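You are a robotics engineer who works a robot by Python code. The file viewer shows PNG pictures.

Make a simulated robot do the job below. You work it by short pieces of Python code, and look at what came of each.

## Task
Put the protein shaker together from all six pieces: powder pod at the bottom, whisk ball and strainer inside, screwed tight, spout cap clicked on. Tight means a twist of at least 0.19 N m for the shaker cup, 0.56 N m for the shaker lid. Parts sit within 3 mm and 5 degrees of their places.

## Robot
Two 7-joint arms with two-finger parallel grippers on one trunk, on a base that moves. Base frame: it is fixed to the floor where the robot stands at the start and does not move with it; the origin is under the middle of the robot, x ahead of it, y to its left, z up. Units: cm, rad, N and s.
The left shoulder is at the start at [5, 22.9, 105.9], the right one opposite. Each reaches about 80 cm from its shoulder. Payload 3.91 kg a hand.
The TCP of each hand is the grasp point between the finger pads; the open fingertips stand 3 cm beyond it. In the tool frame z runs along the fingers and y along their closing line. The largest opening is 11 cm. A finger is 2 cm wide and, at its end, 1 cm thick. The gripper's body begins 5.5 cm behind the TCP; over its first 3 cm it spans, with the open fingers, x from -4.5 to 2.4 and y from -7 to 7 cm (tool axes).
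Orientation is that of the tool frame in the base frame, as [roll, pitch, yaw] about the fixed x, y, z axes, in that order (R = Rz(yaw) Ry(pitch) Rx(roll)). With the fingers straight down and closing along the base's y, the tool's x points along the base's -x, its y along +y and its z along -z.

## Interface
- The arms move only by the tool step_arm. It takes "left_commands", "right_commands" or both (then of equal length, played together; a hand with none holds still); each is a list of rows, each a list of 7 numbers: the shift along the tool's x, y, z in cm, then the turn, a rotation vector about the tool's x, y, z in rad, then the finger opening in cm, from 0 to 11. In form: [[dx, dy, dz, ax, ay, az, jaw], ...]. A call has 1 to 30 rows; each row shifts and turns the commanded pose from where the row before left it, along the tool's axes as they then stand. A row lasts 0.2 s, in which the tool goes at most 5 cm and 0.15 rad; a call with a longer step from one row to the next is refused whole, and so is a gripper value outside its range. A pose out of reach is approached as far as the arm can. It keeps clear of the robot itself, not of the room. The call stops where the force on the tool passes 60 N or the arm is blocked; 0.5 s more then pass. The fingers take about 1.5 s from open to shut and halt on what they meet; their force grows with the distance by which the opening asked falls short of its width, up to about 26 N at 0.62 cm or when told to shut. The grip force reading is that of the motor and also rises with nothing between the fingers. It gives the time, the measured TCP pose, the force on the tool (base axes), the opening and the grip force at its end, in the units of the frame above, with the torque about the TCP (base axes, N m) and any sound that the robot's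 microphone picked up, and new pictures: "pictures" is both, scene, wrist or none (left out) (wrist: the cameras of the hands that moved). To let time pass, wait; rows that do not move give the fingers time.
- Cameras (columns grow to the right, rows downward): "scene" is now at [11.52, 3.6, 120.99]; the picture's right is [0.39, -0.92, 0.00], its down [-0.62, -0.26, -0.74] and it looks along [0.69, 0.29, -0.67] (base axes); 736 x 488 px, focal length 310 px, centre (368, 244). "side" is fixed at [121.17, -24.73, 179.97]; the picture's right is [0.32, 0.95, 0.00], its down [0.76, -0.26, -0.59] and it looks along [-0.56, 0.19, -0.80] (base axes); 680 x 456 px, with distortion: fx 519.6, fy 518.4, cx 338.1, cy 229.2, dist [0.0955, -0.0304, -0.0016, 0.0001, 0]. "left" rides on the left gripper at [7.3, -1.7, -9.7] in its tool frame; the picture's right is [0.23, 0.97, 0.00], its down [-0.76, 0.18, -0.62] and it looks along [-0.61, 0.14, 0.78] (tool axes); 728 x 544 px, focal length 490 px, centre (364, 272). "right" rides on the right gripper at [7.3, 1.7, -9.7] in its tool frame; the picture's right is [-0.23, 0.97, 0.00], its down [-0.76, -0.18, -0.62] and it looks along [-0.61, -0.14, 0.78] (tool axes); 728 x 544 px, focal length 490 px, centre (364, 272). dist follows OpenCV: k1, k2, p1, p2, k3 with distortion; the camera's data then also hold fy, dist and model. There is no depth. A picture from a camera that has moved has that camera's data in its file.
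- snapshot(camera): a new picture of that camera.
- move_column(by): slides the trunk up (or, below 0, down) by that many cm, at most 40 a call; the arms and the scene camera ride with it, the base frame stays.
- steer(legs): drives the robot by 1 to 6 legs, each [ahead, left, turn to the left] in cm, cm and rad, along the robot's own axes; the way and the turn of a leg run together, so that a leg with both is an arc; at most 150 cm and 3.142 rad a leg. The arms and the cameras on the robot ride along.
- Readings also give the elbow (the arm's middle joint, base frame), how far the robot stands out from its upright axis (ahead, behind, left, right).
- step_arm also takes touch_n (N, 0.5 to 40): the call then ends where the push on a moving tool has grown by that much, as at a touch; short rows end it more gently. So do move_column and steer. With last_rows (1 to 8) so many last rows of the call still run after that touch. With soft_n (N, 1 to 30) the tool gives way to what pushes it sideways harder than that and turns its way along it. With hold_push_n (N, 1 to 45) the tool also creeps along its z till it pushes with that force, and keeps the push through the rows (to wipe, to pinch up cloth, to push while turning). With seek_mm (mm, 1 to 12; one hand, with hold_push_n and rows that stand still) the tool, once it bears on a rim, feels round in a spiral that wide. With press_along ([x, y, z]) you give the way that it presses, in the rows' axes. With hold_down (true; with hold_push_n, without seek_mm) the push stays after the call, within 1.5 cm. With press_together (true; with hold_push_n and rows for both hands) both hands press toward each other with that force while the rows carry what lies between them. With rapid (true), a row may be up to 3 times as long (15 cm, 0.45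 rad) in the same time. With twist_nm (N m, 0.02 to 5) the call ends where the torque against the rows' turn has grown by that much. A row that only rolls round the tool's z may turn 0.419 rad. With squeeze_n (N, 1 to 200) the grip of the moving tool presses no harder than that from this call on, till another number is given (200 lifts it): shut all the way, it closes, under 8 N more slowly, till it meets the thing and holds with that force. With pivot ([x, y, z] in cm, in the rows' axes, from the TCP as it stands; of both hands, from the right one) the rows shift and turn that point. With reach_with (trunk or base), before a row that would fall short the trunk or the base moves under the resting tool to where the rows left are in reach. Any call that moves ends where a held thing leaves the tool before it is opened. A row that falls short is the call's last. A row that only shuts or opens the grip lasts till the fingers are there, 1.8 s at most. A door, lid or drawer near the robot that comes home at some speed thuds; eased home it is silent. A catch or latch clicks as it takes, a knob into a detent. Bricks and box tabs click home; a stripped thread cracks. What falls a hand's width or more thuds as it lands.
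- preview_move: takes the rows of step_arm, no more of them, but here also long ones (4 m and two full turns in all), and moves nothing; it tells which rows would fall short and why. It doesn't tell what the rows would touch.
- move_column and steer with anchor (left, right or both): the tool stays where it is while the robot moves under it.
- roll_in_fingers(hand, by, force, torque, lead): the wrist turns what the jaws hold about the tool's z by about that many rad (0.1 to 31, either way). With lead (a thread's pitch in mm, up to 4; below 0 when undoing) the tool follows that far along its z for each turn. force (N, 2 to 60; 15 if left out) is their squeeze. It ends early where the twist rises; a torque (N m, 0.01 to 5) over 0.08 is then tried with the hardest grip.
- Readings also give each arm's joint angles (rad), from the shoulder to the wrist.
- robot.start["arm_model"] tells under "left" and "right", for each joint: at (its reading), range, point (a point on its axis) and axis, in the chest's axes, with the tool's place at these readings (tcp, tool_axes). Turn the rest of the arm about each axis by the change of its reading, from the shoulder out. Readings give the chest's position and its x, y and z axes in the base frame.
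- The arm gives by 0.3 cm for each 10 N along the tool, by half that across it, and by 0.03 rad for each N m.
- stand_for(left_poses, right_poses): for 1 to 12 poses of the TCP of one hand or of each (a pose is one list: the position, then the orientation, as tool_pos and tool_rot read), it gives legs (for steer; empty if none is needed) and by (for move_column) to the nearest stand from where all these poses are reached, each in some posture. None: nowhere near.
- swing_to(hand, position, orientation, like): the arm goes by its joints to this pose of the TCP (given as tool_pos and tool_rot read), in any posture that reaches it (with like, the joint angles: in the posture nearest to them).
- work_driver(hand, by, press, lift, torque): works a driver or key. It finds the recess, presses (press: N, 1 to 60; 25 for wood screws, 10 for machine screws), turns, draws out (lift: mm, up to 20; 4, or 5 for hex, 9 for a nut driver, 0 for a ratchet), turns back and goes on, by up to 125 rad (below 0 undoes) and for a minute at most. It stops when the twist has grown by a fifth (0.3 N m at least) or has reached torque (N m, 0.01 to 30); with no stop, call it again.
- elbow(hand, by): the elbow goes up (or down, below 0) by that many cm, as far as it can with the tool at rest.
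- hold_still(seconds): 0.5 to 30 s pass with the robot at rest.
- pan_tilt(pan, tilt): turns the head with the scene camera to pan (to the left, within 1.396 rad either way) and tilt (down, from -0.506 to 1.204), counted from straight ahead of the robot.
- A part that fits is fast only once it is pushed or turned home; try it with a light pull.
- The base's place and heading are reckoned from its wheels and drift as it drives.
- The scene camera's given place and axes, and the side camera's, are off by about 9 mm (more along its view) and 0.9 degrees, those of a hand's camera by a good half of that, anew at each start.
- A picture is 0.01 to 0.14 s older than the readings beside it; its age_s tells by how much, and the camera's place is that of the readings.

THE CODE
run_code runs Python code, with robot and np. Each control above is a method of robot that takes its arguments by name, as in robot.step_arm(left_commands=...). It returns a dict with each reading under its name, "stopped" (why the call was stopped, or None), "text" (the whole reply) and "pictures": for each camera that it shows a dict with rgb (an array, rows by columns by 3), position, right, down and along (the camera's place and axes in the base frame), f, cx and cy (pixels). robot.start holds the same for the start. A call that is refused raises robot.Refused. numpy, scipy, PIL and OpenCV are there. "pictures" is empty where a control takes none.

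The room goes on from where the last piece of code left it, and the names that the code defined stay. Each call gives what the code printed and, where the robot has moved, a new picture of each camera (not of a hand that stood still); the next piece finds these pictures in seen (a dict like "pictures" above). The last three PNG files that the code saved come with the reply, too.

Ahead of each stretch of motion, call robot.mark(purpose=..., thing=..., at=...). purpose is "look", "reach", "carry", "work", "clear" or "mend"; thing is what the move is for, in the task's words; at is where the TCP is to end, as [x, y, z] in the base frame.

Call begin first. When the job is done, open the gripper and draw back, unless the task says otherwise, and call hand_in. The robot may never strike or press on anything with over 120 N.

Request:
begin()

```text
The code runs in /workdir/runs/start0.
clock: 0.0
left_tool_pos: [26.08, 12.1, 108.94]
left_tool_rot: [-3.141, 0.0, 3.139]
left_contact_force: [0.7, -1.6, -0.4]
left_wrist_torque: [0.01, 0.0, 0.0]
left_gripper_width: 11.01
left_gripper_force: 0.1
left_joint angles: [1.901, 0.613, -1.051, 2.157, -0.906, 1.96, -1.386]
left_elbow: [29.64, 39.26, 115.56]
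right_tool_pos: [41.88, -51.11, 102.53]
right_tool_rot: [3.141, -0.001, 3.141]
right_contact_force: [-0.6, -0.2, 0.4]
right_wrist_torque: [0.02, -0.03, 0.0]
right_gripper_width: 11.01
right_gripper_force: 0.0
right_joint angles: [1.836, -0.07, 1.398, 1.412, 1.333, 1.796, 1.749]
right_elbow: [34.55, -22.77, 114.78]
trunk travel left (down, up): [-27.9, 22.4]
robot x, y, heading: [-0.08, -0.09, -0.001]
stands out: [46.5, 29.5, 46.2, 58.0]
chest position: [0.01, -0.07, 105.83]
chest axes: [[1.0, 0.0, 0.0], [0.0, 1.0, 0.0], [0.0, 0.0, 1.0]]
head pan, tilt: [0.398, 0.733]
at 0 s; pictures: scene, right, left, side
```

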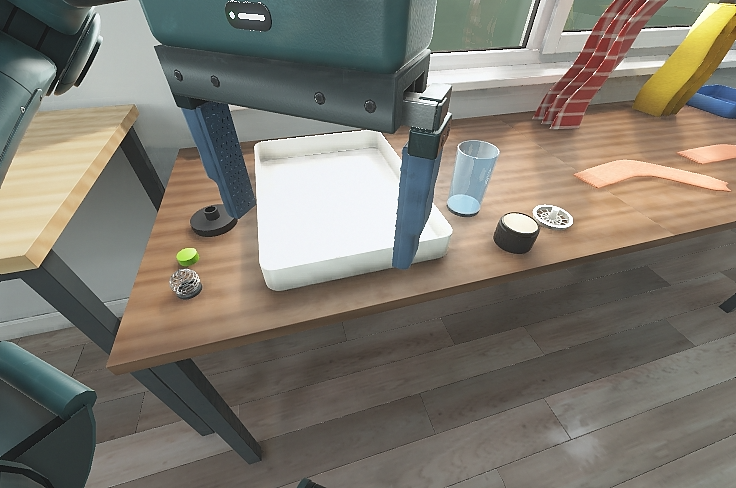

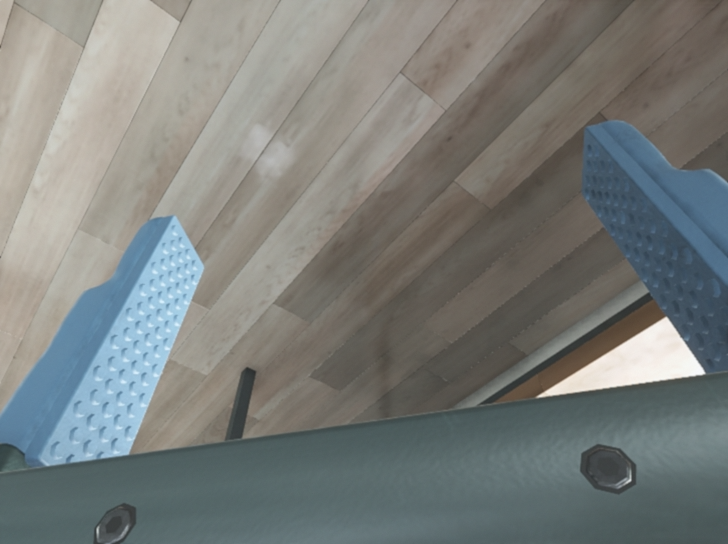

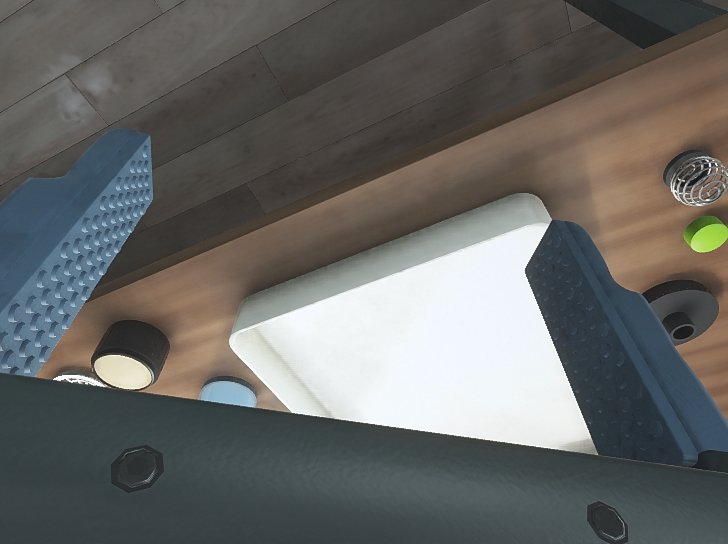

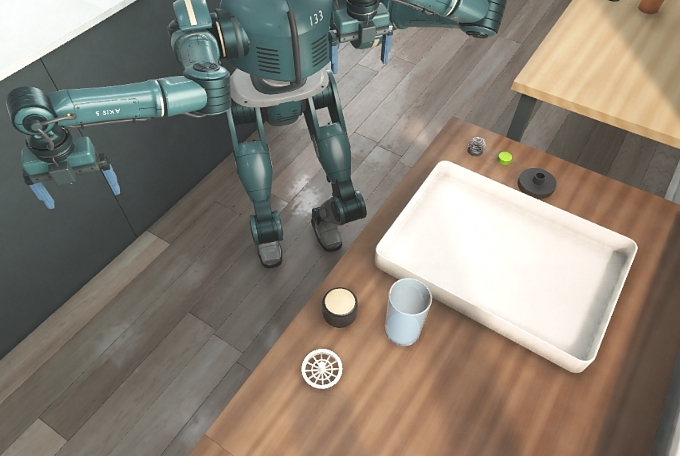

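```python
import numpy as np, cv2
from PIL import Image
from scipy.spatial.transform import Rotation as Rot
S=robot.start
print(S.keys())
for k,v in S['pictures'].items():
    print(k,{a:(b if a!='rgb' else b.shape) for a,b in v.items()})
print(S['arm_model'])
def crop(p,box,sc,name):
    im=Image.fromarray(p['rgb'] if isinstance(p,dict) else p).crop(box)
    im=im.resize((int(im.width*sc),int(im.height*sc)),Image.LANCZOS); im.save(name)
P0=S['pictures']
crop(P0['side'],(280,260,460,410),6,'a.png')
crop(P0['side'],(440,120,580,220),7,'b.png')
crop(P0['scene'],(430,125,600,265),6,'c.png')
```

```text
dict_keys(['stopped', 'text', 'clock', 'left_tool_pos', 'left_tool_rot', 'left_contact_force', 'left_wrist_torque', 'left_gripper_width', 'left_gripper_force', 'left_joint angles', 'left_elbow', 'right_tool_pos', 'right_tool_rot', 'right_contact_force', 'right_wrist_torque', 'right_gripper_width', 'right_gripper_force', 'right_joint angles', 'right_elbow', 'trunk travel left (down, up)', 'robot x, y, heading', 'stands out', 'chest position', 'chest axes', 'head pan, tilt', 'pictures', 'arm_model'])
scene {'position': array([ 11.52,   3.6 , 120.99]), 'right': array([ 0.387 , -0.9221,  0.    ]), 'down': array([-0.6171, -0.259 , -0.7431]), 'along': array([ 0.6852,  0.2876, -0.6692]), 'f': 310.0, 'cx': 368.0, 'cy': 244.0, 'age_s': 0.038, 'rgb': (488, 736, 3)}
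right {'position': array([ 34.65, -49.26, 112.31]), 'right': array([ 0.228 ,  0.9737, -0.0012]), 'down': array([ 0.7624, -0.1778,  0.6222]), 'along': array([ 0.6056, -0.1427, -0.7828]), 'f': 489.6, 'cx': 364.0, 'cy': 272.0, 'age_s': 0.041, 'rgb': (544, 728, 3)}
left {'position': array([ 18.86,  10.25, 118.54]), 'right': array([-2.269e-01,  9.739e-01,  6.000e-04]), 'down': array([0.7629, 0.1773, 0.6218]), 'along': array([ 0.6054,  0.1416, -0.7832]), 'f': 489.6, 'cx': 364.0, 'cy': 272.0, 'age_s': 0.028, 'rgb': (544, 728, 3)}
side {'position': array([121.17, -24.73, 179.97]), 'right': array([0.3236, 0.9462, 0.    ]), 'down': array([ 0.7611, -0.2603, -0.5941]), 'along': array([-0.5622,  0.1923, -0.8044]), 'f': 519.6, 'cx': 338.1, 'cy': 229.2, 'fy': 518.4, 'dist': array([ 0.0955, -0.0304, -0.0016,  0.0001,  0.    ]), 'model': 'radial', 'age_s': 0.086, 'rgb': (456, 680, 3)}
{'left': {'at': [1.90136, 0.61209, -1.05069, 2.15758, -0.90548, 1.96, -1.38544], 'range': [[-1.15192, 2.96706], [-0.40143, 2.56563], [-2.56563, 2.56563], [0.03491, 2.51327], [-2.86234, 2.86234], [-2.00713, 2.00713], [-3.00197, 3.00197]], 'point': [[5.0, 16.46, 0.0], [5.0, 22.9, 0.0], [12.2, 28.24, 2.47], [29.62, 39.29, 9.5], [29.62, 30.73, 14.28], [26.15, 12.17, 22.01], [26.15, 12.18, 16.51]], 'axis': [[0.0, -1.0, 0.0], [-0.3245, 0.0, 0.9459], [-0.7742, -0.5745, -0.2656], [0.5517, -0.4068, -0.7282], [0.1702, 0.9096, -0.3791], [0.9829, -0.1841, -0.0003], [0.0002, -0.0004, 1.0]], 'slides': [False, False, False, False, False, False, False], 'tcp': [26.14, 12.18, 3.01], 'tool_axes': [[-1.0, -0.0002, 0.0002], [-0.0002, 1.0, 0.0004], [-0.0002, 0.0004, -1.0]]}, 'right': {'at': [1.83678, -0.06929, 1.39766, 1.41162, 1.33291, 1.79612, 1.74899], 'range': [[-1.15192, 2.96706], [-0.40143, 2.56563], [-2.56563, 2.56563],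 [0.03491, 2.51327], [-2.86234, 2.86234], [-2.00713, 2.00713], [-3.00197, 3.00197]], 'point': [[5.0, -16.46, 0.0], [5.0, -22.9, 0.0], [13.95, -22.26, 2.44], [34.88, -22.72, 8.5], [38.43, -31.48, 11.1], [41.96, -51.05, 15.66], [41.96, -51.05, 10.16]], 'axis': [[0.0, -1.0, 0.0], [0.2628, 0.0, -0.9648], [0.9625, 0.0693, 0.2622], [0.2704, -0.1718, -0.9473], [0.1729, -0.9593, 0.2234], [0.9841, 0.1774, 0.0], [0.0, 0.0, -1.0]], 'slides': [False, False, False, False, False, False, False], 'tcp': [41.96, -51.05, -3.34], 'tool_axes': [[-1.0, -0.0001, 0.0], [-0.0001, 1.0, 0.0], [0.0, 0.0, -1.0]]}}
at 0 s; pictures: a.png, b.png, c.png
```

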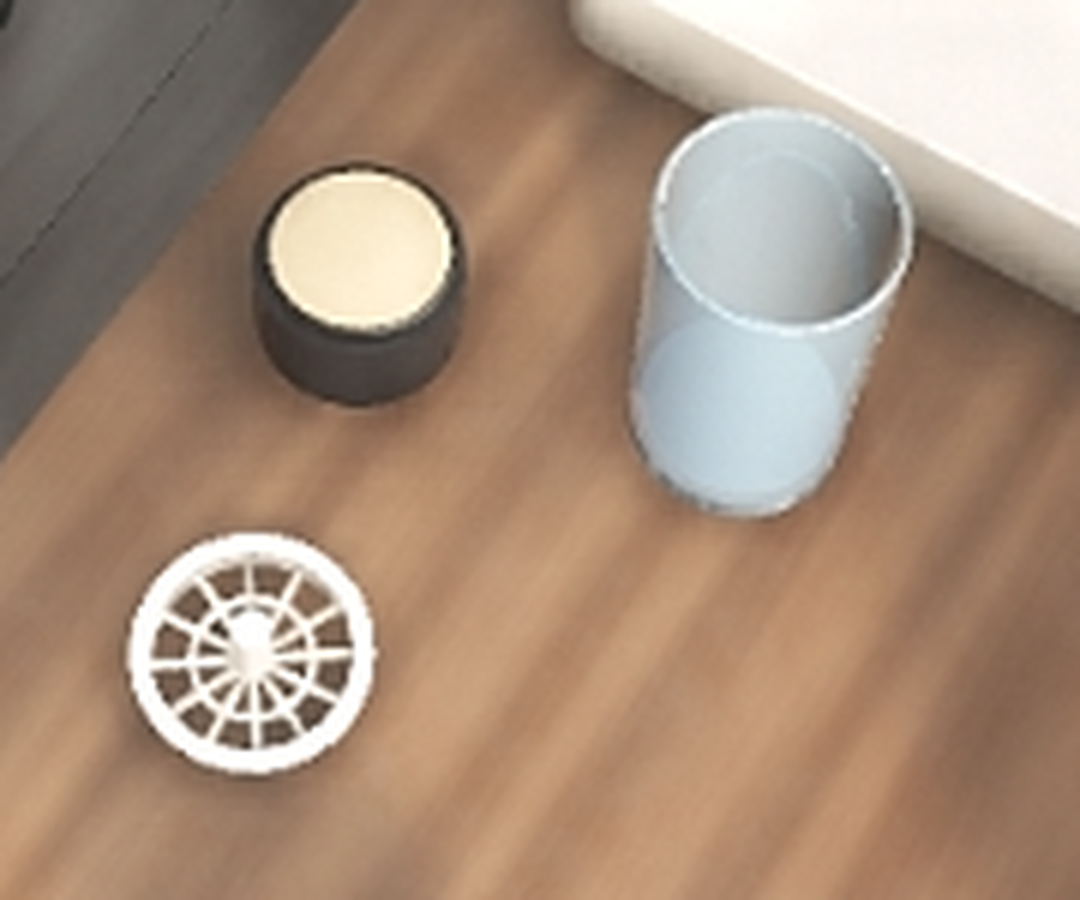

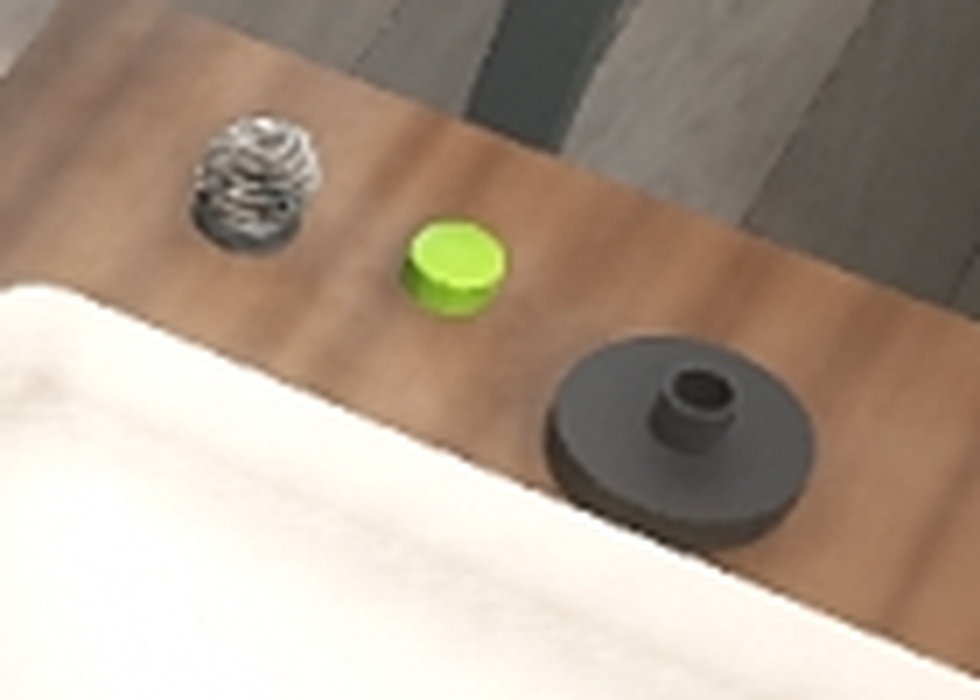

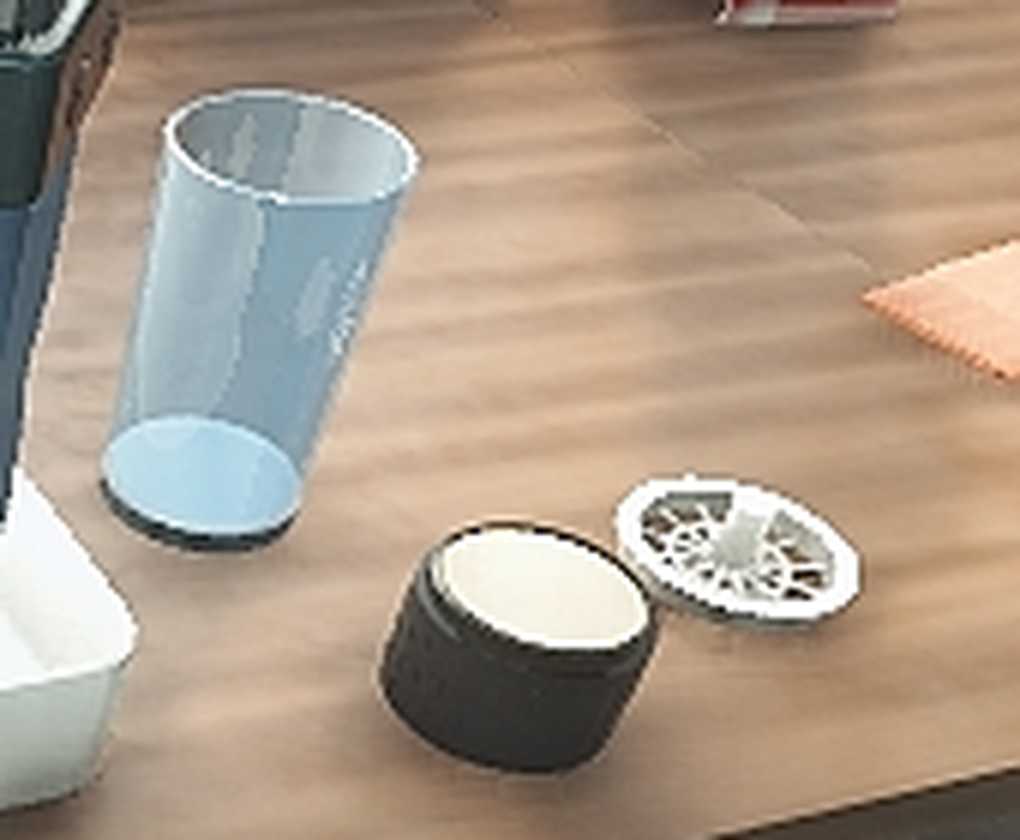

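```python
def ray(p,u,v):
    if 'dist' in p and p['dist'] is not None:
        K=np.array([[p['f'],0,p['cx']],[0,p['fy'],p['cy']],[0,0,1]])
        x,y=cv2.undistortPoints(np.array([[[u,v]]],float),K,np.array(p['dist'],float))[0,0]
    else:
        x,y=(u-p['cx'])/p['f'],(v-p['cy'])/p['f']
    d=np.array(p['along'])+x*np.array(p['right'])+y*np.array(p['down'])
    return np.array(p['position'],float),d/np.linalg.norm(d)
def proj(p,X):
    X=np.atleast_2d(X)-np.array(p['position'])
    c=np.stack([X@p['right'],X@p['down'],X@p['along']],1)
    x,y=c[:,0]/c[:,2],c[:,1]/c[:,2]
    if 'dist' in p and p['dist'] is not None:
        k1,k2,p1,p2,k3=p['dist']; r2=x*x+y*y; s=1+k1*r2+k2*r2*r2+k3*r2**3
        x,y=x*s+2*p1*x*y+p2*(r2+2*x*x),y*s+p1*(r2+2*y*y)+2*p2*x*y
    return np.stack([p['f']*x+p['cx'],p.get('fy',p['f'])*y+p['cy']],1)
def tri(obs):
    A=np.zeros((3,3));b=np.zeros(3);rs=[]
    for p,u,v in obs:
        o,d=ray(p,u,v);M=np.eye(3)-np.outer(d,d);A+=M;b+=M@o;rs.append((o,M))
    X=np.linalg.solve(A,b)
    return X.round(2),[round(float(np.linalg.norm(M@(X-o))),2) for o,M in rs]
def onz(p,u,v,z):
    o,d=ray(p,u,v);return o+d*(z-o[2])/d[2]
sc,sd,lf=P0['scene'],P0['side'],P0['left']
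print('pod top',tri([(sc,430+542/6,125+587/6),(sd,280+360/6,260+249/6),(lf,124,372)]))
print('cup top',tri([(sc,430+291/6,125+146/6),(sd,280+783/6,260+220/6)]))
print('cup bot',tri([(sc,430+202/6,125+475/6),(sd,280+738/6,260+410/6),(lf,228,397)]))
print('strainer',tri([(sc,430+738/6,125+548/6),(sd,280+251/6,260+653/6)]))
print('ball',tri([(sc,184,282),(sd,440+258/7,120+175/7),(lf,699,180)]))
print('cap',tri([(sc,187,255),(sd,440+458/7,120+254/7),(lf,709,236)]))
print('spout',tri([(sc,211,208),(sd,440+699/7,120+388/7),(lf,683,331)]))
print('table corner near',tri([(sc,107,366),(sd,452,117)]))
print('table corner far',tri([(sc,179,149),(sd,680,206)]))
crop(P0['scene'],(150,185,270,310),8,'a.png')
crop(P0['left'],(620,130,728,360),5,'b.png')
crop(P0['left'],(40,300,280,420),5,'c.png')
```

```text
pod top (array([70.17, -6.66, 80.7 ]), [0.98, 0.22, 0.83])
cup top (array([79.  ,  5.34, 91.22]), [0.84, 0.84])
cup bot (array([78.5 ,  5.2 , 76.41]), [1.5, 0.52, 1.07])
strainer (array([ 81.99, -14.3 ,  77.17]), [0.51, 0.51])
ball (array([33.15, 47.06, 77.04]), [2.07, 1.27, 0.82])
cap (array([38.99, 52.87, 76.32]), [2.09, 1.33, 0.79])
spout (array([50.12, 55.79, 79.28]), [2.38, 1.56, 0.9])
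table corner near (array([17.41, 48.06, 74.22]), [1.69, 1.69])
table corner far (array([68.79, 83.52, 79.61]), [3.32, 3.32])
at 0 s; pictures: a.png, b.png, c.png
```

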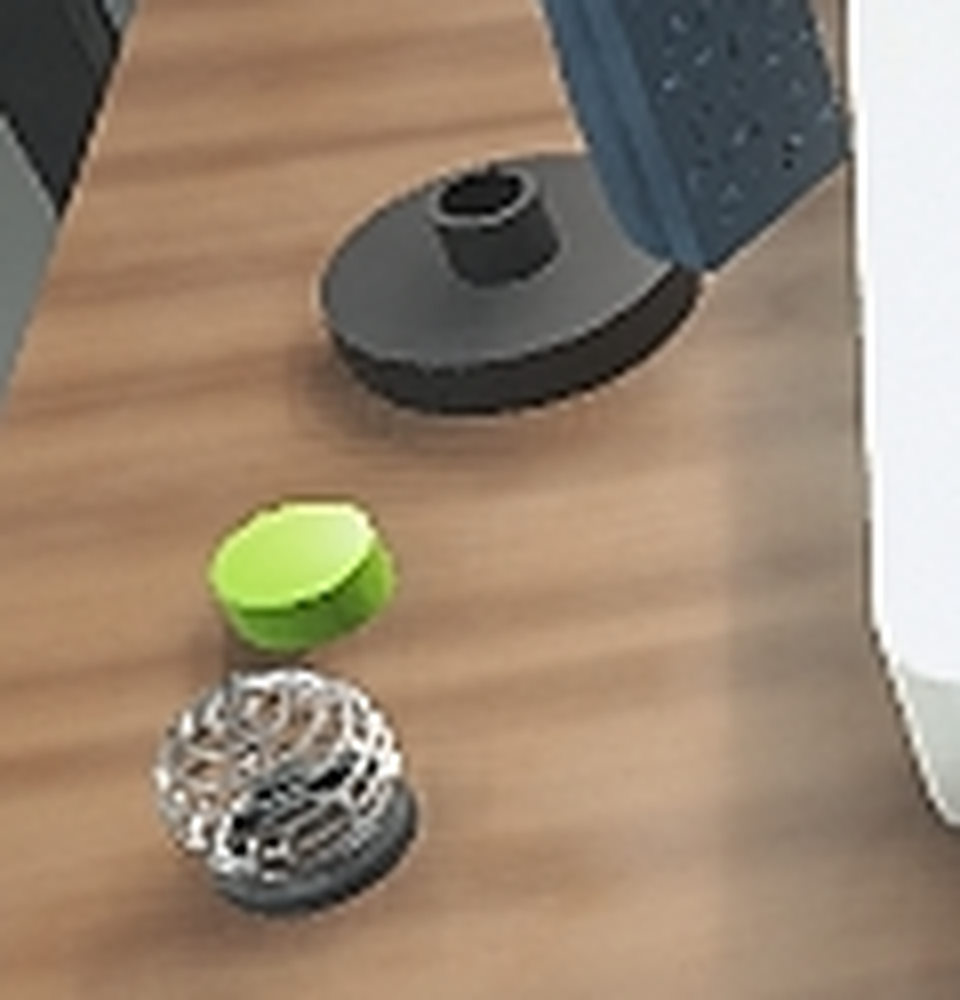

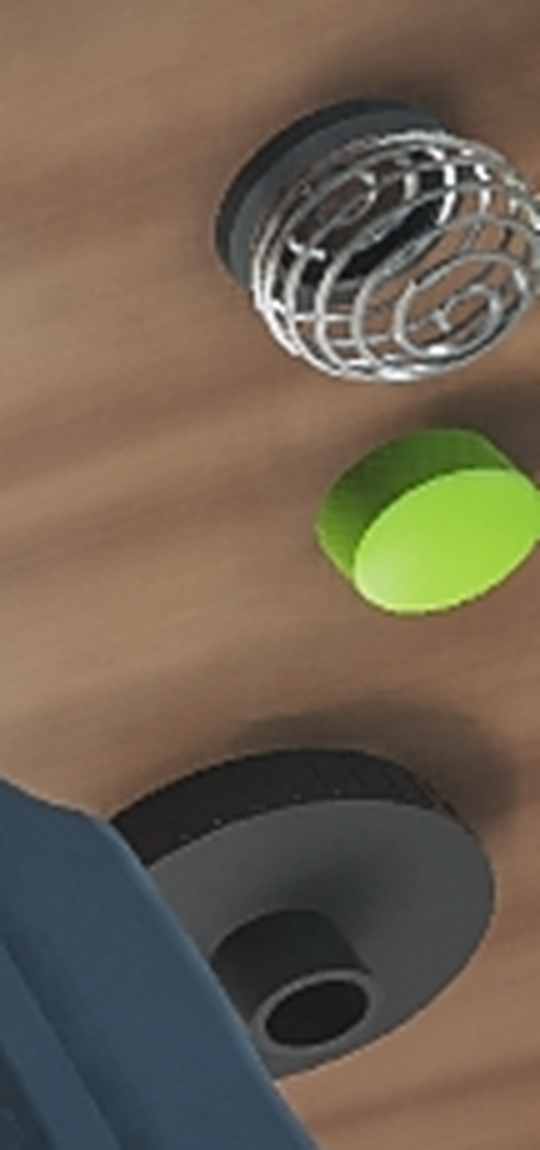

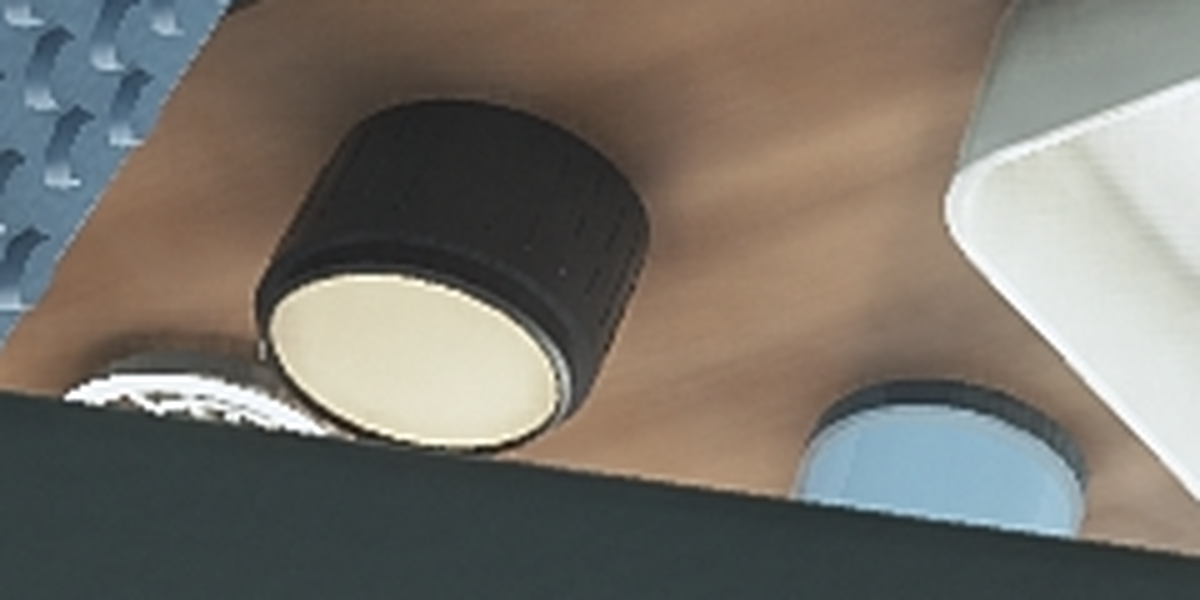

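```python
np.set_printoptions(precision=3,suppress=True,linewidth=160)
for z in (74,75,76):
    print('z',z)
    for nm,p,pts in (('scene',sc,[(107,366),(736,222)]),('side',sd,[(452,117),(205,434)]),('left',lf,[(728,42),(90,298)])):
        a,b=[onz(p,u,v,z) for u,v in pts]; d=(a-b)[:2]; d/=np.linalg.norm(d)
        th=np.arctan2(d[1],d[0])-np.pi/2; n=np.array([np.cos(th),np.sin(th)])
        print(nm,a,b,'heading',round(th,3),'dist',round(a[:2]@n,2))
    print('cap',onz(sc,187,255,z+1.5),onz(sd,440+458/7,120+254/7,z+1.5),onz(lf,620+450/5,130+540/5,z+1.5))
    print('pod',onz(sc,430+542/6,125+587/6,z+5.5),onz(sd,280+360/6,260+249/6,z+5.5),onz(lf,40+415/5,300+360/5,z+5.5))
# top-down mosaics
def topdown(p,z,th,name,urange=(20,110),vrange=(-90,50),s=7):
    U,V=np.meshgrid(np.arange(urange[1],urange[0],-1/s),np.arange(vrange[1],vrange[0],-1/s),indexing='ij')
    X=np.stack([U*np.cos(th)-V*np.sin(th),U*np.sin(th)+V*np.cos(th),np.full_like(U,z)],-1).reshape(-1,3)
    uv=proj(p,X).reshape(U.shape+(2,)).astype(np.float32)-0.5
    im=cv2.remap(p['rgb'],uv[...,0],uv[...,1],cv2.INTER_CUBIC)
    for u in range(urange[0],urange[1],10):
        y=int((urange[1]-u)*s); cv2.line(im,(0,y),(im.shape[1],y),(255,255,0),1); cv2.putText(im,str(u),(2,y-2),0,0.4,(255,0,0))
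    for v in range(vrange[0],vrange[1],10):
        x=int((vrange[1]-v)*s); cv2.line(im,(x,0),(x,im.shape[0]),(255,255,0),1); cv2.putText(im,str(v),(x+2,12),0,0.4,(255,0,0))
    Image.fromarray(im).save(name)
topdown(sd,75,0.73,'a.png'); topdown(sc,75,0.73,'b.png')
crop(sd,(0,0,520,290),2.5,'c.png')
```

```text
z 74
scene [17.213 50.608 74.   ] [102.106 -56.514  74.   ] heading 0.67 dist 44.92
side [18.656 46.255 74.   ] [ 85.55  -39.777  74.   ] heading 0.661 dist 43.12
left [22.105 42.67  74.   ] [ 64.728 -13.133  74.   ] heading 0.652 dist 43.47
cap [40.122 57.018 75.5  ] [39.426 51.918 75.5  ] [39.291 52.852 75.5  ]
pod [73.072 -6.318 79.5  ] [69.642 -6.668 79.5  ] [70.77  -7.684 79.5  ]
z 75
scene [17.092 49.608 75.   ] [100.178 -55.235  75.   ] heading 0.67 dist 44.21
side [19.623 45.585 75.   ] [ 85.886 -39.635  75.   ] heading 0.661 dist 43.47
left [22.033 41.942 75.   ] [ 63.698 -12.608  75.   ] heading 0.652 dist 42.97
cap [39.493 55.844 76.5  ] [40.209 51.184 76.5  ] [38.816 51.862 76.5  ]
pod [71.588 -6.079 80.5  ] [70.155 -6.847 80.5  ] [69.44  -7.225 80.5  ]
z 76
scene [16.971 48.607 76.   ] [ 98.25  -53.956  76.   ] heading 0.67 dist 43.49
side [20.591 44.916 76.   ] [ 86.222 -39.493  76.   ] heading 0.661 dist 43.83
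left [21.96  41.214 76.   ] [ 62.669 -12.083  76.   ] heading 0.652 dist 42.47
cap [38.865 54.67  77.5  ] [40.991 50.45  77.5  ] [38.341 50.872 77.5  ]
pod [70.105 -5.839 81.5  ] [70.668 -7.027 81.5  ] [68.11  -6.765 81.5  ]
at 0 s; pictures: a.png, b.png, c.png
```

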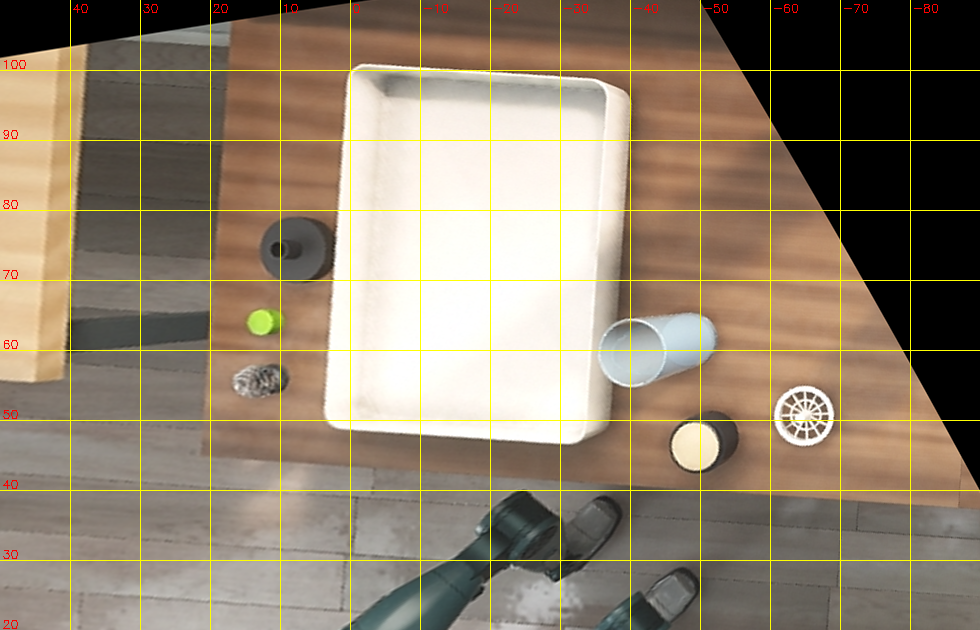

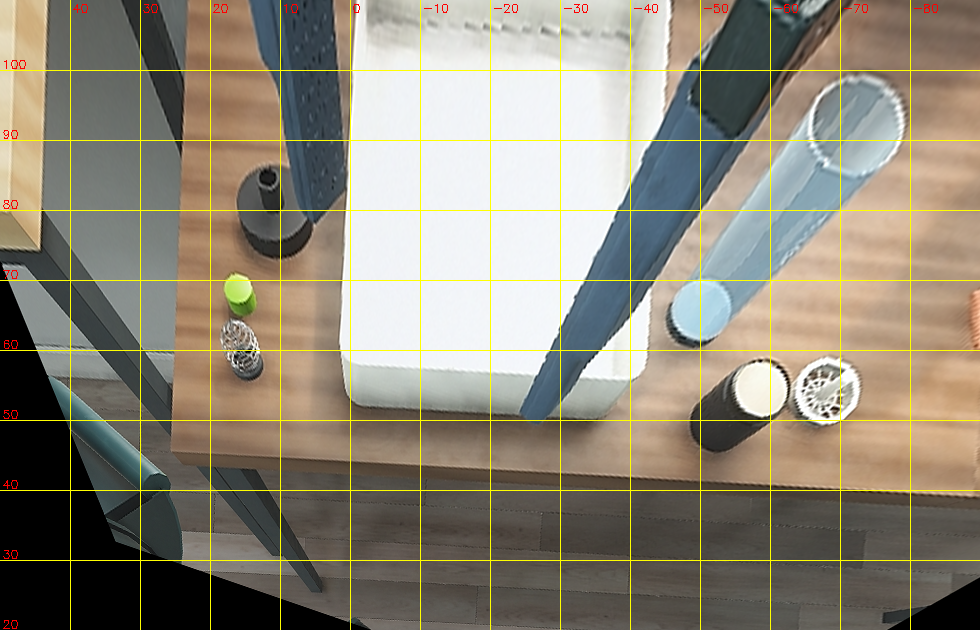

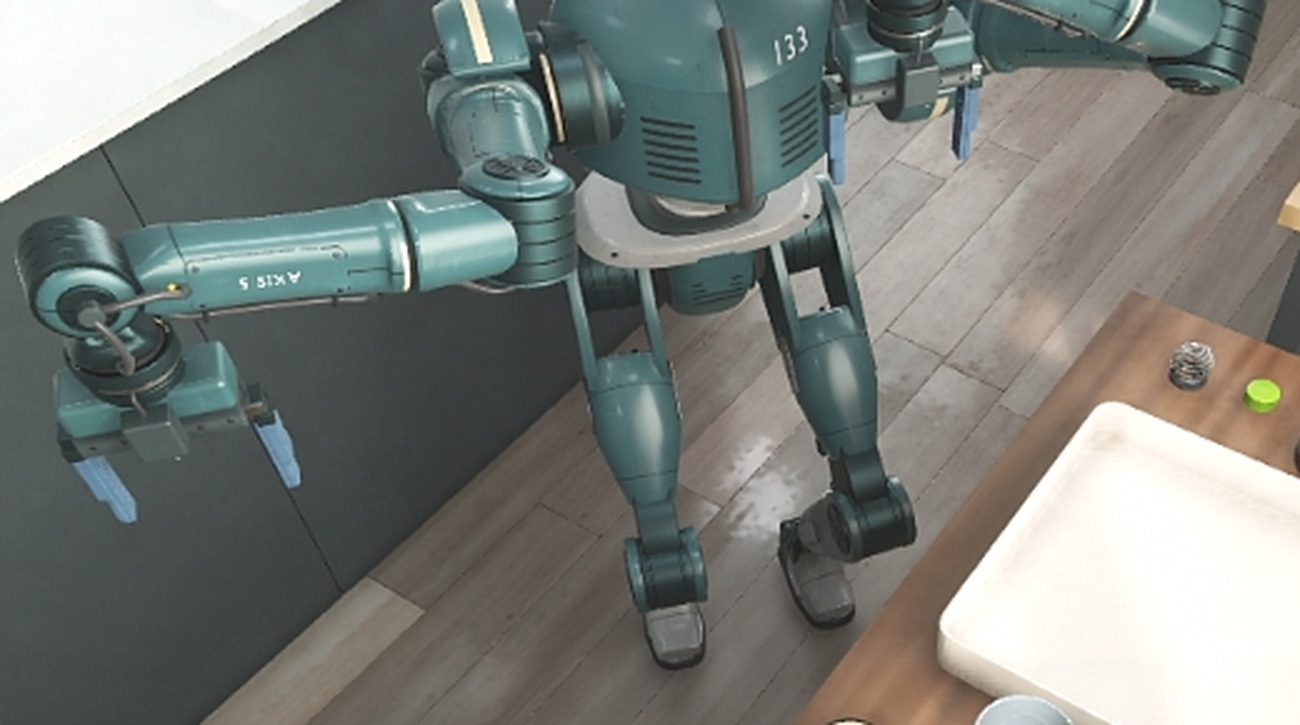

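```python
from scipy.optimize import least_squares
AM=S['arm_model']
def fk(h,q,allp=False):
    m=AM[h];R=np.eye(3);t=np.zeros(3);pts=[]
    for i in range(7):
        p=np.array(m['point'][i]);a=np.array(m['axis'][i]);a=a/np.linalg.norm(a)
        pts.append(R@p+t)
        Ri=Rot.from_rotvec(a*(q[i]-m['at'][i])).as_matrix()
        t=R@(p-Ri@p)+t;R=R@Ri
    P=R@np.array(m['tcp'])+t;T=R@np.array(m['tool_axes']).T
    return (P,T,np.array(pts)) if allp else (P,T)
def ik(h,P,T,q0,w=0.02,qp=None):
    rg=np.array(AM[h]['range']);qp=np.array(q0) if qp is None else np.array(qp)
    def f(q):
        p,t=fk(h,q);return np.r_[p-P,20*Rot.from_matrix(t@T.T).as_rotvec(),w*(q-qp)]
    r=least_squares(f,np.clip(q0,rg[:,0]+.011,rg[:,1]-.011),bounds=(rg[:,0]+.01,rg[:,1]-.01))
    return r.x,np.linalg.norm(r.fun[:6])
def Rz(a): return Rot.from_euler('z',a).as_matrix()
def Rdown(a): return Rz(a)@np.diag([-1.,1,-1])
def Rside(psi,al):  # fingers point to heading psi, al below level, camera on top
    z=np.array([np.cos(psi)*np.cos(al),np.sin(psi)*np.cos(al),-np.sin(al)])
    x=np.array([np.cos(psi)*np.sin(al),np.sin(psi)*np.sin(al),np.cos(al)])
    return np.stack([x,np.cross(z,x),z],1)
TH=0.66
UV=dict(pod=(51.1,-48.4),cup=(65.3,-44.1),strainer=(56,-61.6),ball=(54.7,16.4),cap=(62.7,16.7),lid=(73.1,12.2))
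def test(u0,v0,dh,zc):
    rel={k:Rz(-dh)@np.array([u-u0,v-v0,0]) for k,(u,v) in UV.items()}
    print('stand',u0,v0,dh,zc,{k:v[:2].round(1) for k,v in rel.items()})
    for k,z in (('cup',89),('cup',97),('pod',94),('pod',104),('ball',79),('lid',78),('cap',78)):
        q,e=ik('left',rel[k]+[0,0,z-zc],Rdown(0),AM['left']['at'],qp=[1.6,0.7,-1.2,1.4,-1,1.5,-1.4]);print(' L',k,z,q,round(e,2),fk('left',q,1)[2][3]+[0,0,zc])
    for k,z in (('strainer',80),('pod',101)):
        q,e=ik('right',rel[k]+[0,0,z-zc],Rdown(0),AM['right']['at'],qp=[1.2,0.7,1.2,1.4,1,1.5,1.4]);print(' R',k,z,q,round(e,2),fk('right',q,1)[2][3]+[0,0,zc])
    for psi,al,z in ((0.5,0.3,78),(0.7,0.3,78),(1.1,0.1,85)):
        T=Rside(psi-dh,al)
        q,e=ik('right',rel['pod']+[0,0,z-zc]-1.5*T[:,2],T,[-0.5,0.4,0,2,0,0.2,0]);print(' Rside',psi,al,q,round(e,2),fk('right',q,1)[2][3]+[0,0,zc])
test(19,-35,0,108)
test(19,-35,-0.15,110)
```

```text
stand 19 -35 0 108 {'pod': array([ 32.1, -13.4]), 'cup': array([46.3, -9.1]), 'strainer': array([ 37. , -26.6]), 'ball': array([35.7, 51.4]), 'cap': array([43.7, 51.7]), 'lid': array([54.1, 47.2])}
 L cup 89 [ 1.623 -0.061 -1.643  1.223 -1.496  1.518 -1.862] 0.0 [ 35.788  19.027 109.455]
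 L cup 97 [ 1.752 -0.069 -1.557  1.184 -1.403  1.64  -1.882] 0.0 [ 35.276  18.764 113.591]
 L pod 94 [ 1.742 -0.142 -1.561  1.59  -1.402  1.553 -1.41 ] 0.0 [ 34.958  16.529 113.19 ]
 L pod 104 [ 1.922 -0.149 -1.42   1.481 -1.231  1.692 -1.464] 0.0 [ 33.406  16.331 118.724]
 L ball 79 [ 1.243  1.56  -1.557  1.709 -1.619  1.26  -2.985] 0.0 [  7.222  53.877 107.277]
 L lid 78 [ 1.407  0.955 -1.679  1.057 -1.571  1.297 -2.992] 1.26 [ 24.24   47.053 104.613]
 L cap 78 [ 1.48   1.302 -1.81   1.421 -1.571  1.24  -2.992] 0.77 [ 15.016  52.273 106.611]
 R strainer 80 [ 2.104 -0.391  2.556  2.061  1.389  0.814  1.807] 3.1 [ 30.895 -12.098 121.336]
 R pod 101 [ 2.796 -0.391  2.556  2.213  0.898  1.306  2.122] 13.14 [ 16.411 -12.098 134.799]
 Rside 0.5 0.3 [-0.434  0.939 -0.641  2.397 -0.844 -0.514 -1.845] 0.0 [ -1.657 -47.204  89.832]
 Rside 0.7 0.3 [-0.348  1.096 -0.651  2.357 -0.868 -0.311 -1.694] 0.0 [  1.287 -49.916  93.119]
 Rside 1.1 0.1 [-0.518  0.809 -0.031  2.29  -1.102  0.594 -1.407] 0.0 [ -3.878 -45.287  88.376]
stand 19 -35 -0.15 110 {'pod': array([33.7, -8.5]), 'cup': array([47.1, -2.1]), 'strainer': array([ 40.6, -20.8]), 'ball': array([27.6, 56.2]), 'cap': array([35.5, 57.6]), 'lid': array([46.4, 54.8])}
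 L cup 89 [ 1.581  0.156 -1.648  1.411 -1.549  1.497 -1.887] 0.0 [ 35.935  25.733 110.164]
 L cup 97 [ 1.704  0.153 -1.56   1.393 -1.446  1.625 -1.897] 0.0 [ 35.665  25.644 114.143]
 L pod 94 [ 1.685  0.021 -1.58   1.729 -1.459  1.546 -1.435] 0.0 [ 35.835  21.535 113.514]
 L pod 104 [ 1.86   0.014 -1.437  1.643 -1.271  1.682 -1.476] 0.0 [ 34.661  21.345 119.102]
 L ball 79 [ 0.439  1.815 -1.064  1.828 -1.571  0.931 -2.992] 1.81 [  3.419  53.404 115.661]
 L lid 78 [ 1.474  1.212 -1.876  1.265 -1.571  1.16  -2.992] 2.56 [ 17.546  51.26  108.177]
 L cap 78 [ 2.1    1.516 -2.556  1.57  -1.637  1.111 -2.992] 2.54 [  8.271  53.792 109.987]
 R strainer 80 [ 1.983 -0.391  2.556  1.815  1.315  0.947  2.022] 6.53 [ 32.312 -12.098 120.12 ]
 R pod 101 [ 2.651 -0.391  2.556  2.135  1.02   1.386  2.096] 16.88 [ 20.161 -12.098 134.871]
 Rside 0.5 0.3 [-0.128  0.893 -0.894  2.277 -0.725 -0.461 -1.929] 0.0 [  3.597 -46.074  89.358]
 Rside 0.7 0.3 [-0.478  0.473 -0.261  2.232 -2.075  0.508 -0.838] 0.0 [ -6.103 -36.552  84.398]
 Rside 1.1 0.1 [-0.216  0.769 -0.316  2.156 -1.172  0.657 -1.371] 0.0 [  1.99  -44.018  87.416]
at 0 s; pictures: none, as the robot has not moved
```

```python
from scipy.spatial.transform import Slerp
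LAST=dict(S)
def meas(h,r=None):
    r=r or LAST
    return np.array(r[h+'_tool_pos'],float),Rot.from_euler('xyz',r[h+'_tool_rot']).as_matrix()
def eul(T): return Rot.from_matrix(T).as_euler('xyz')
def torows(P,T,poses,jaws):
    out=[]
    if np.isscalar(jaws): jaws=[jaws]*len(poses)
    for (p,t),j in zip(poses,jaws):
        out.append([float(x) for x in np.r_[T.T@(np.array(p)-P),Rot.from_matrix(T.T@t).as_rotvec(),j]]);P,T=np.array(p),t
    return out
def Dn(hx): return Rdown(hx-np.pi)   # fingers down, camera side toward heading hx
def prev(h,poses,jaw=11):
    P,T=meas(h);r=robot.preview_move(**{h+'_commands':torows(P,T,poses,jaw)});print(r['text'])
prev('right',[([34,-35,95],Dn(-1.5)),([27,-28,90],Rside(0.2,0.8)),([24,-18,81],Rside(0.6,0.3)),([31,-14.2,78.4],Rside(0.6,0.3))])
prev('left',[([40,-2,104],Dn(-1)),([46.3,-9.1,98],Dn(1.2)),([46.3,-9.1,89],Dn(1.2)),([46.3,-9.1,97],Dn(1.2)),([32.1,-13.4,97],Dn(1.1)),([32.1,-13.4,94],Dn(1.1)),([32.1,-13.4,94],Dn(-1)),([32.1,-13.4,94],Dn(-3)),([32.1,-13.4,94],Dn(-4.5)),([32.1,-13.4,104],Dn(-4.5)),([36,20,100],Dn(-2.8)),([35.7,51.4,79],Dn(-1.5)),([54.1,47.2,78],Dn(-1.5))])
```

```text
right hand would fall short: row 2, 3, 4 (row 2: joint 2, 3, 4 at its end (1 is at the shoulder); short by 7.1 cm and 1.117 rad; another posture of the arm reaches the last pose; with reach_with the robot looks for a place from which the rows are in reach)
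every row is in reach
at 0 s; pictures: scene, side
```

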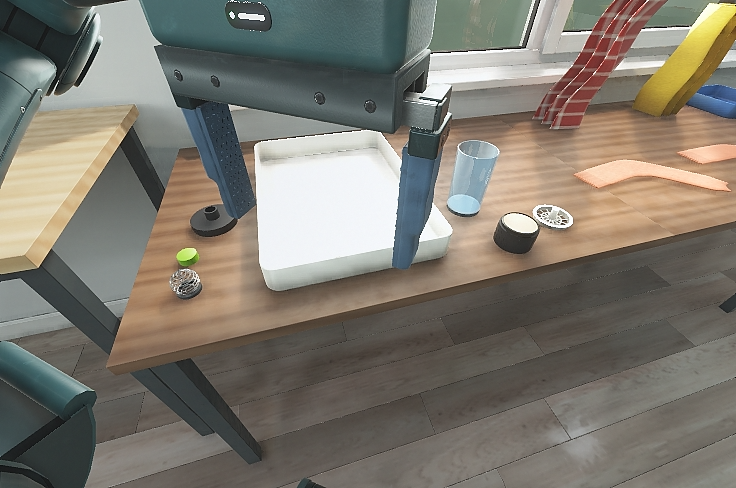

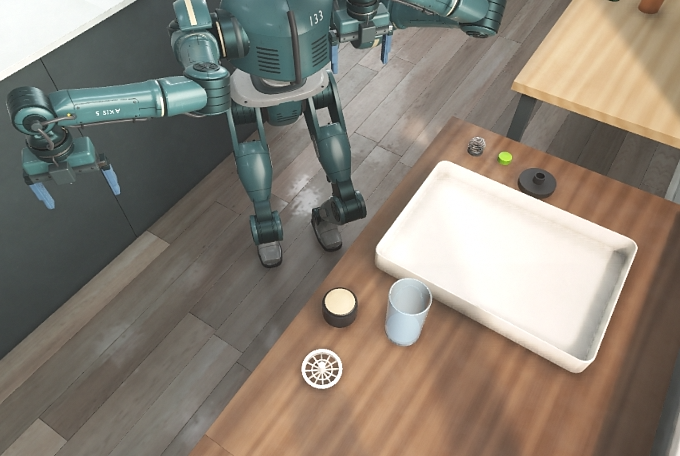

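```python
u0,v0,dh,zc=14,-33,-0.2,105.9
rel={k:Rz(-dh)@np.array([u-u0,v-v0,0]) for k,(u,v) in UV.items()};print({k:v[:2].round(1) for k,v in rel.items()})
Z=lambda z:np.array([0,0,z],float)
T=Rside(0.55-dh,0.3);Tc=Rside(1.0-dh,0.1)
RP=[(rel['pod']+Z(77.8+4)-8*T[:,2],T),(rel['pod']+Z(77.8)-1.5*T[:,2],T),(rel['strainer']+Z(80),Dn(0.7)),(rel['pod']+Z(103),Dn(0.7)),(rel['pod']+Z(85)-9*Tc[:,2],Tc),(rel['pod']+Z(85)-1*Tc[:,2],Tc)]
for (p,t),qp in zip(RP,[[-0.4,0.8,-0.5,2.3,0.5,0,0]]*2+[[1.4,0.8,-1.4,1.8,1.4,1.4,0]]*2+[[-0.4,0.8,-0.5,2.3,0.5,0,0]]*2):
    q,e=ik('right',p-Z(zc),t,qp);print(p,q,round(e,2),fk('right',q,1)[2][3]+Z(zc))
LP=[(rel['cup']+Z(100),Dn(0)),(rel['cup']+Z(89),Dn(1.3)),(rel['pod']+Z(96),Dn(1.3)),(rel['pod']+Z(96),Dn(-1.5)),(rel['pod']+Z(104),Dn(-4)),(rel['ball']+Z(95),Dn(-2)),(rel['ball']+Z(79),Dn(-2)),(rel['pod']+Z(104),Dn(-2)),(rel['lid']+Z(90),Dn(0)),(rel['lid']+Z(78),Dn(1.6)),(rel['pod']+Z(104),Dn(1)),(rel['cap']+Z(78),Dn(-1))]
prev('left',LP)
r=robot.stand_for(left_poses=[list(map(float,np.r_[p,eul(t)])) for p,t in LP],right_poses=[list(map(float,np.r_[p,eul(t)])) for p,t in RP]);print(r['text'] if r else r)
```

```text
{'pod': array([39.4, -7.7]), 'cup': array([52.5, -0.7]), 'strainer': array([ 46.8, -19.7]), 'ball': array([30.1, 56.5]), 'cap': array([37.9, 58.4]), 'lid': array([48.9, 56. ])}
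[ 33.828 -12.932  84.164] [-0.46   0.43  -0.042  2.503  0.901 -0.769  2.655] 0.35 [ -5.73  -35.738  79.725]
[38.371 -8.699 78.243] [-0.359 -0.058 -0.039  2.252  0.847 -0.97   2.233] 0.0 [ -3.99  -21.026  76.223]
[ 46.845 -19.686  80.   ] [ 2.085  0.464 -2.556  1.734 -1.102  0.841  0.152] 0.0 [ 30.385 -35.786 118.335]
[ 39.42   -7.722 103.   ] [ 2.669  0.221 -2.4    1.806 -0.515  1.158  0.156] 0.0 [ 20.212 -28.369 132.428]
[ 36.175 -16.069  85.899] [-0.215  0.988 -0.161  2.164  2.259 -0.64   1.736] 0.0 [  3.228 -48.601  88.539]
[39.059 -8.65  85.1  ] [ 0.086  0.811 -0.473  2.121  1.883 -0.545  2.031] 0.0 [  8.668 -44.751  84.125]
Traceback (most recent call last):
  File "code6", line 10, in <module>
    prev('left',LP)
    ~~~~^^^^^^^^^^^
  File "code5", line 16, in prev
    P,T=meas(h);r=robot.preview_move(**{h+'_commands':torows(P,T,poses,jaw)});print(r['text'])
                  ~~~~~~~~~~~~~~~~~~^^^^^^^^^^^^^^^^^^^^^^^^^^^^^^^^^^^^^^^^^
Refused: row 12 goes too far
at 0 s; pictures: scene, side
```

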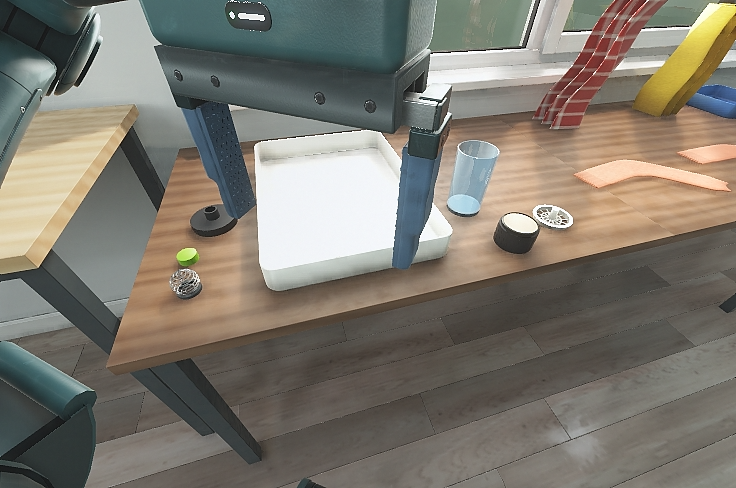

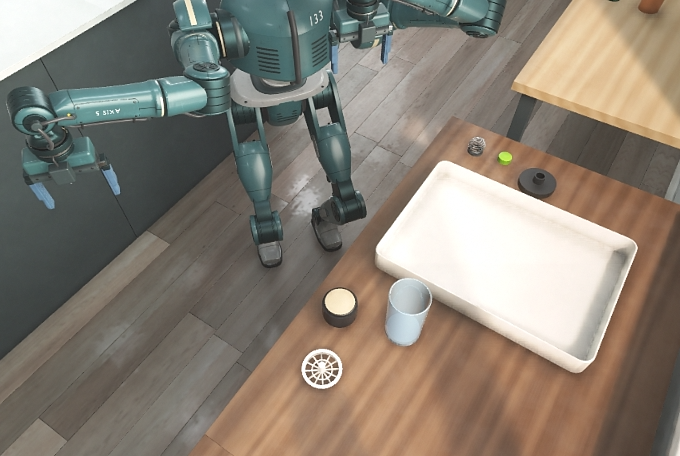

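```python
prev('left',LP[:10])
for uv in ((160,228),(0,345)):
    X=onz(sd,*uv,0);print(X,Rz(-TH)@X)
Tr=Rside(0.75,0.3);pr=np.array([35,-18,85.])
q,e=ik('right',pr-Z(zc),Tr,[-0.3,0.45,-0.15,2.35,-2.1,0.6,-0.9]);print(q,e,fk('right',q,1)[2][3]+Z(zc));qready=q
q0=np.array(S['right_joint angles'])
for s in np.linspace(0,1,9):
    p,t,pts=fk('right',q0+(q-q0)*s,1);print(p+Z(zc),pts[3]+Z(zc))
r=robot.stand_for(left_poses=[list(map(float,np.r_[p,eul(t)])) for p,t in LP],right_poses=[list(map(float,np.r_[p,eul(t)])) for p,t in [(pr,Tr)]+RP[1:]]);print(r)
```

```text
left hand would fall short: row 1, 2, 3, 4 (row 1: joint 6, 7 at its end (1 is at the shoulder); short by 17.3 cm and 1.763 rad; another posture of the arm reaches the last pose; with reach_with the robot looks for a place from which the rows are in reach)
[-29.765 -53.436   0.   ] [-56.276 -23.965   0.   ]
[   5.265 -113.21     0.   ] [-65.252 -92.663   0.   ]
[-0.481  0.514  0.165  2.471 -1.98   0.793 -0.57 ] 1.6797413011719204e-05 [ -5.675 -38.439  81.208]
[ 41.972 -51.024 102.524] [ 34.887 -22.698 114.376]
[ 27.059 -56.536 100.872] [ 36.002 -24.889 105.785]
[ 17.153 -55.345 108.358] [ 34.557 -27.025  97.271]
[ 16.951 -48.812 117.603] [ 30.713 -29.099  89.606]
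[ 24.506 -39.843 121.289] [ 24.863 -31.106  83.467]
[ 33.865 -31.351 116.666] [ 17.581 -33.044  79.369]
[ 39.619 -25.001 106.086] [  9.567 -34.912  77.617]
[ 39.677 -20.869  94.224] [  1.573 -36.71   78.284]
[ 35. -18.  85.] [ -5.675 -38.439  81.208]
{'stopped': None, 'text': 'legs: [[7.5, 0.0, 0.0], [0.0, 0.0, -0.262]]\nby: 0.0', 'legs': [[7.5, 0.0, 0.0], [0.0, 0.0, -0.262]], 'by': 0.0, 'pictures': {}}
at 0 s; pictures: scene, side
```

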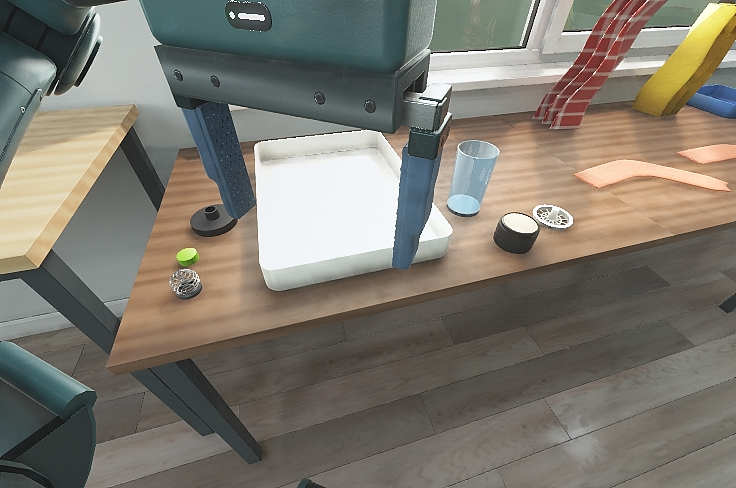

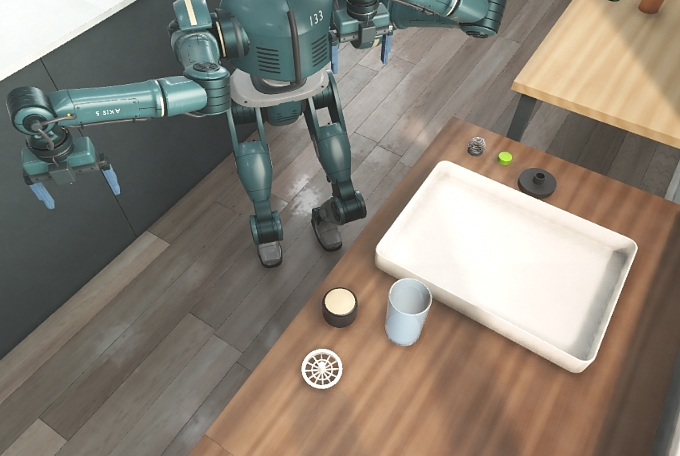

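```python
prev('left',[(np.array([40,5,104.]),Dn(-1.5))]+LP[:10])
pl=lambda p,t:list(map(float,np.r_[p,eul(t)]))
for p,t in LP:
    r=robot.stand_for(left_poses=[pl(p,t)]);print('L',p,r['legs'],r['by'])
for p,t in [(pr,Tr)]+RP[1:]:
    r=robot.stand_for(right_poses=[pl(p,t)]);print('R',p,r['legs'],r['by'])
```

```text
every row is in reach
L [ 52.483  -0.687 100.   ] [[7.5, 0.0, 0.0]] 0.0
L [52.483 -0.687 89.   ] [[7.5, 0.0, 0.0]] 0.0
L [39.42  -7.722 96.   ] [] 0.0
L [39.42  -7.722 96.   ] [] 0.0
L [ 39.42   -7.722 104.   ] [] 0.0
L [30.074 56.501 95.   ] [] 0.0
L [30.074 56.501 79.   ] [] 0.0
L [ 39.42   -7.722 104.   ] [] 0.0
L [48.942 56.04  90.   ] [[7.5, 7.5, 0.0]] 0.0
L [48.942 56.04  78.   ] [[7.5, 7.5, 0.0]] 0.0
L [ 39.42   -7.722 104.   ] [] 0.0
L [37.855 58.385 78.   ] [] 0.0
R [ 35. -18.  85.] [] 0.0
R [38.371 -8.699 78.243] [] 0.0
R [ 46.845 -19.686  80.   ] [] 0.0
R [ 39.42   -7.722 103.   ] [] 0.0
R [ 36.175 -16.069  85.899] [] 0.0
R [39.059 -8.65  85.1  ] [] 0.0
at 0 s; pictures: scene, side
```

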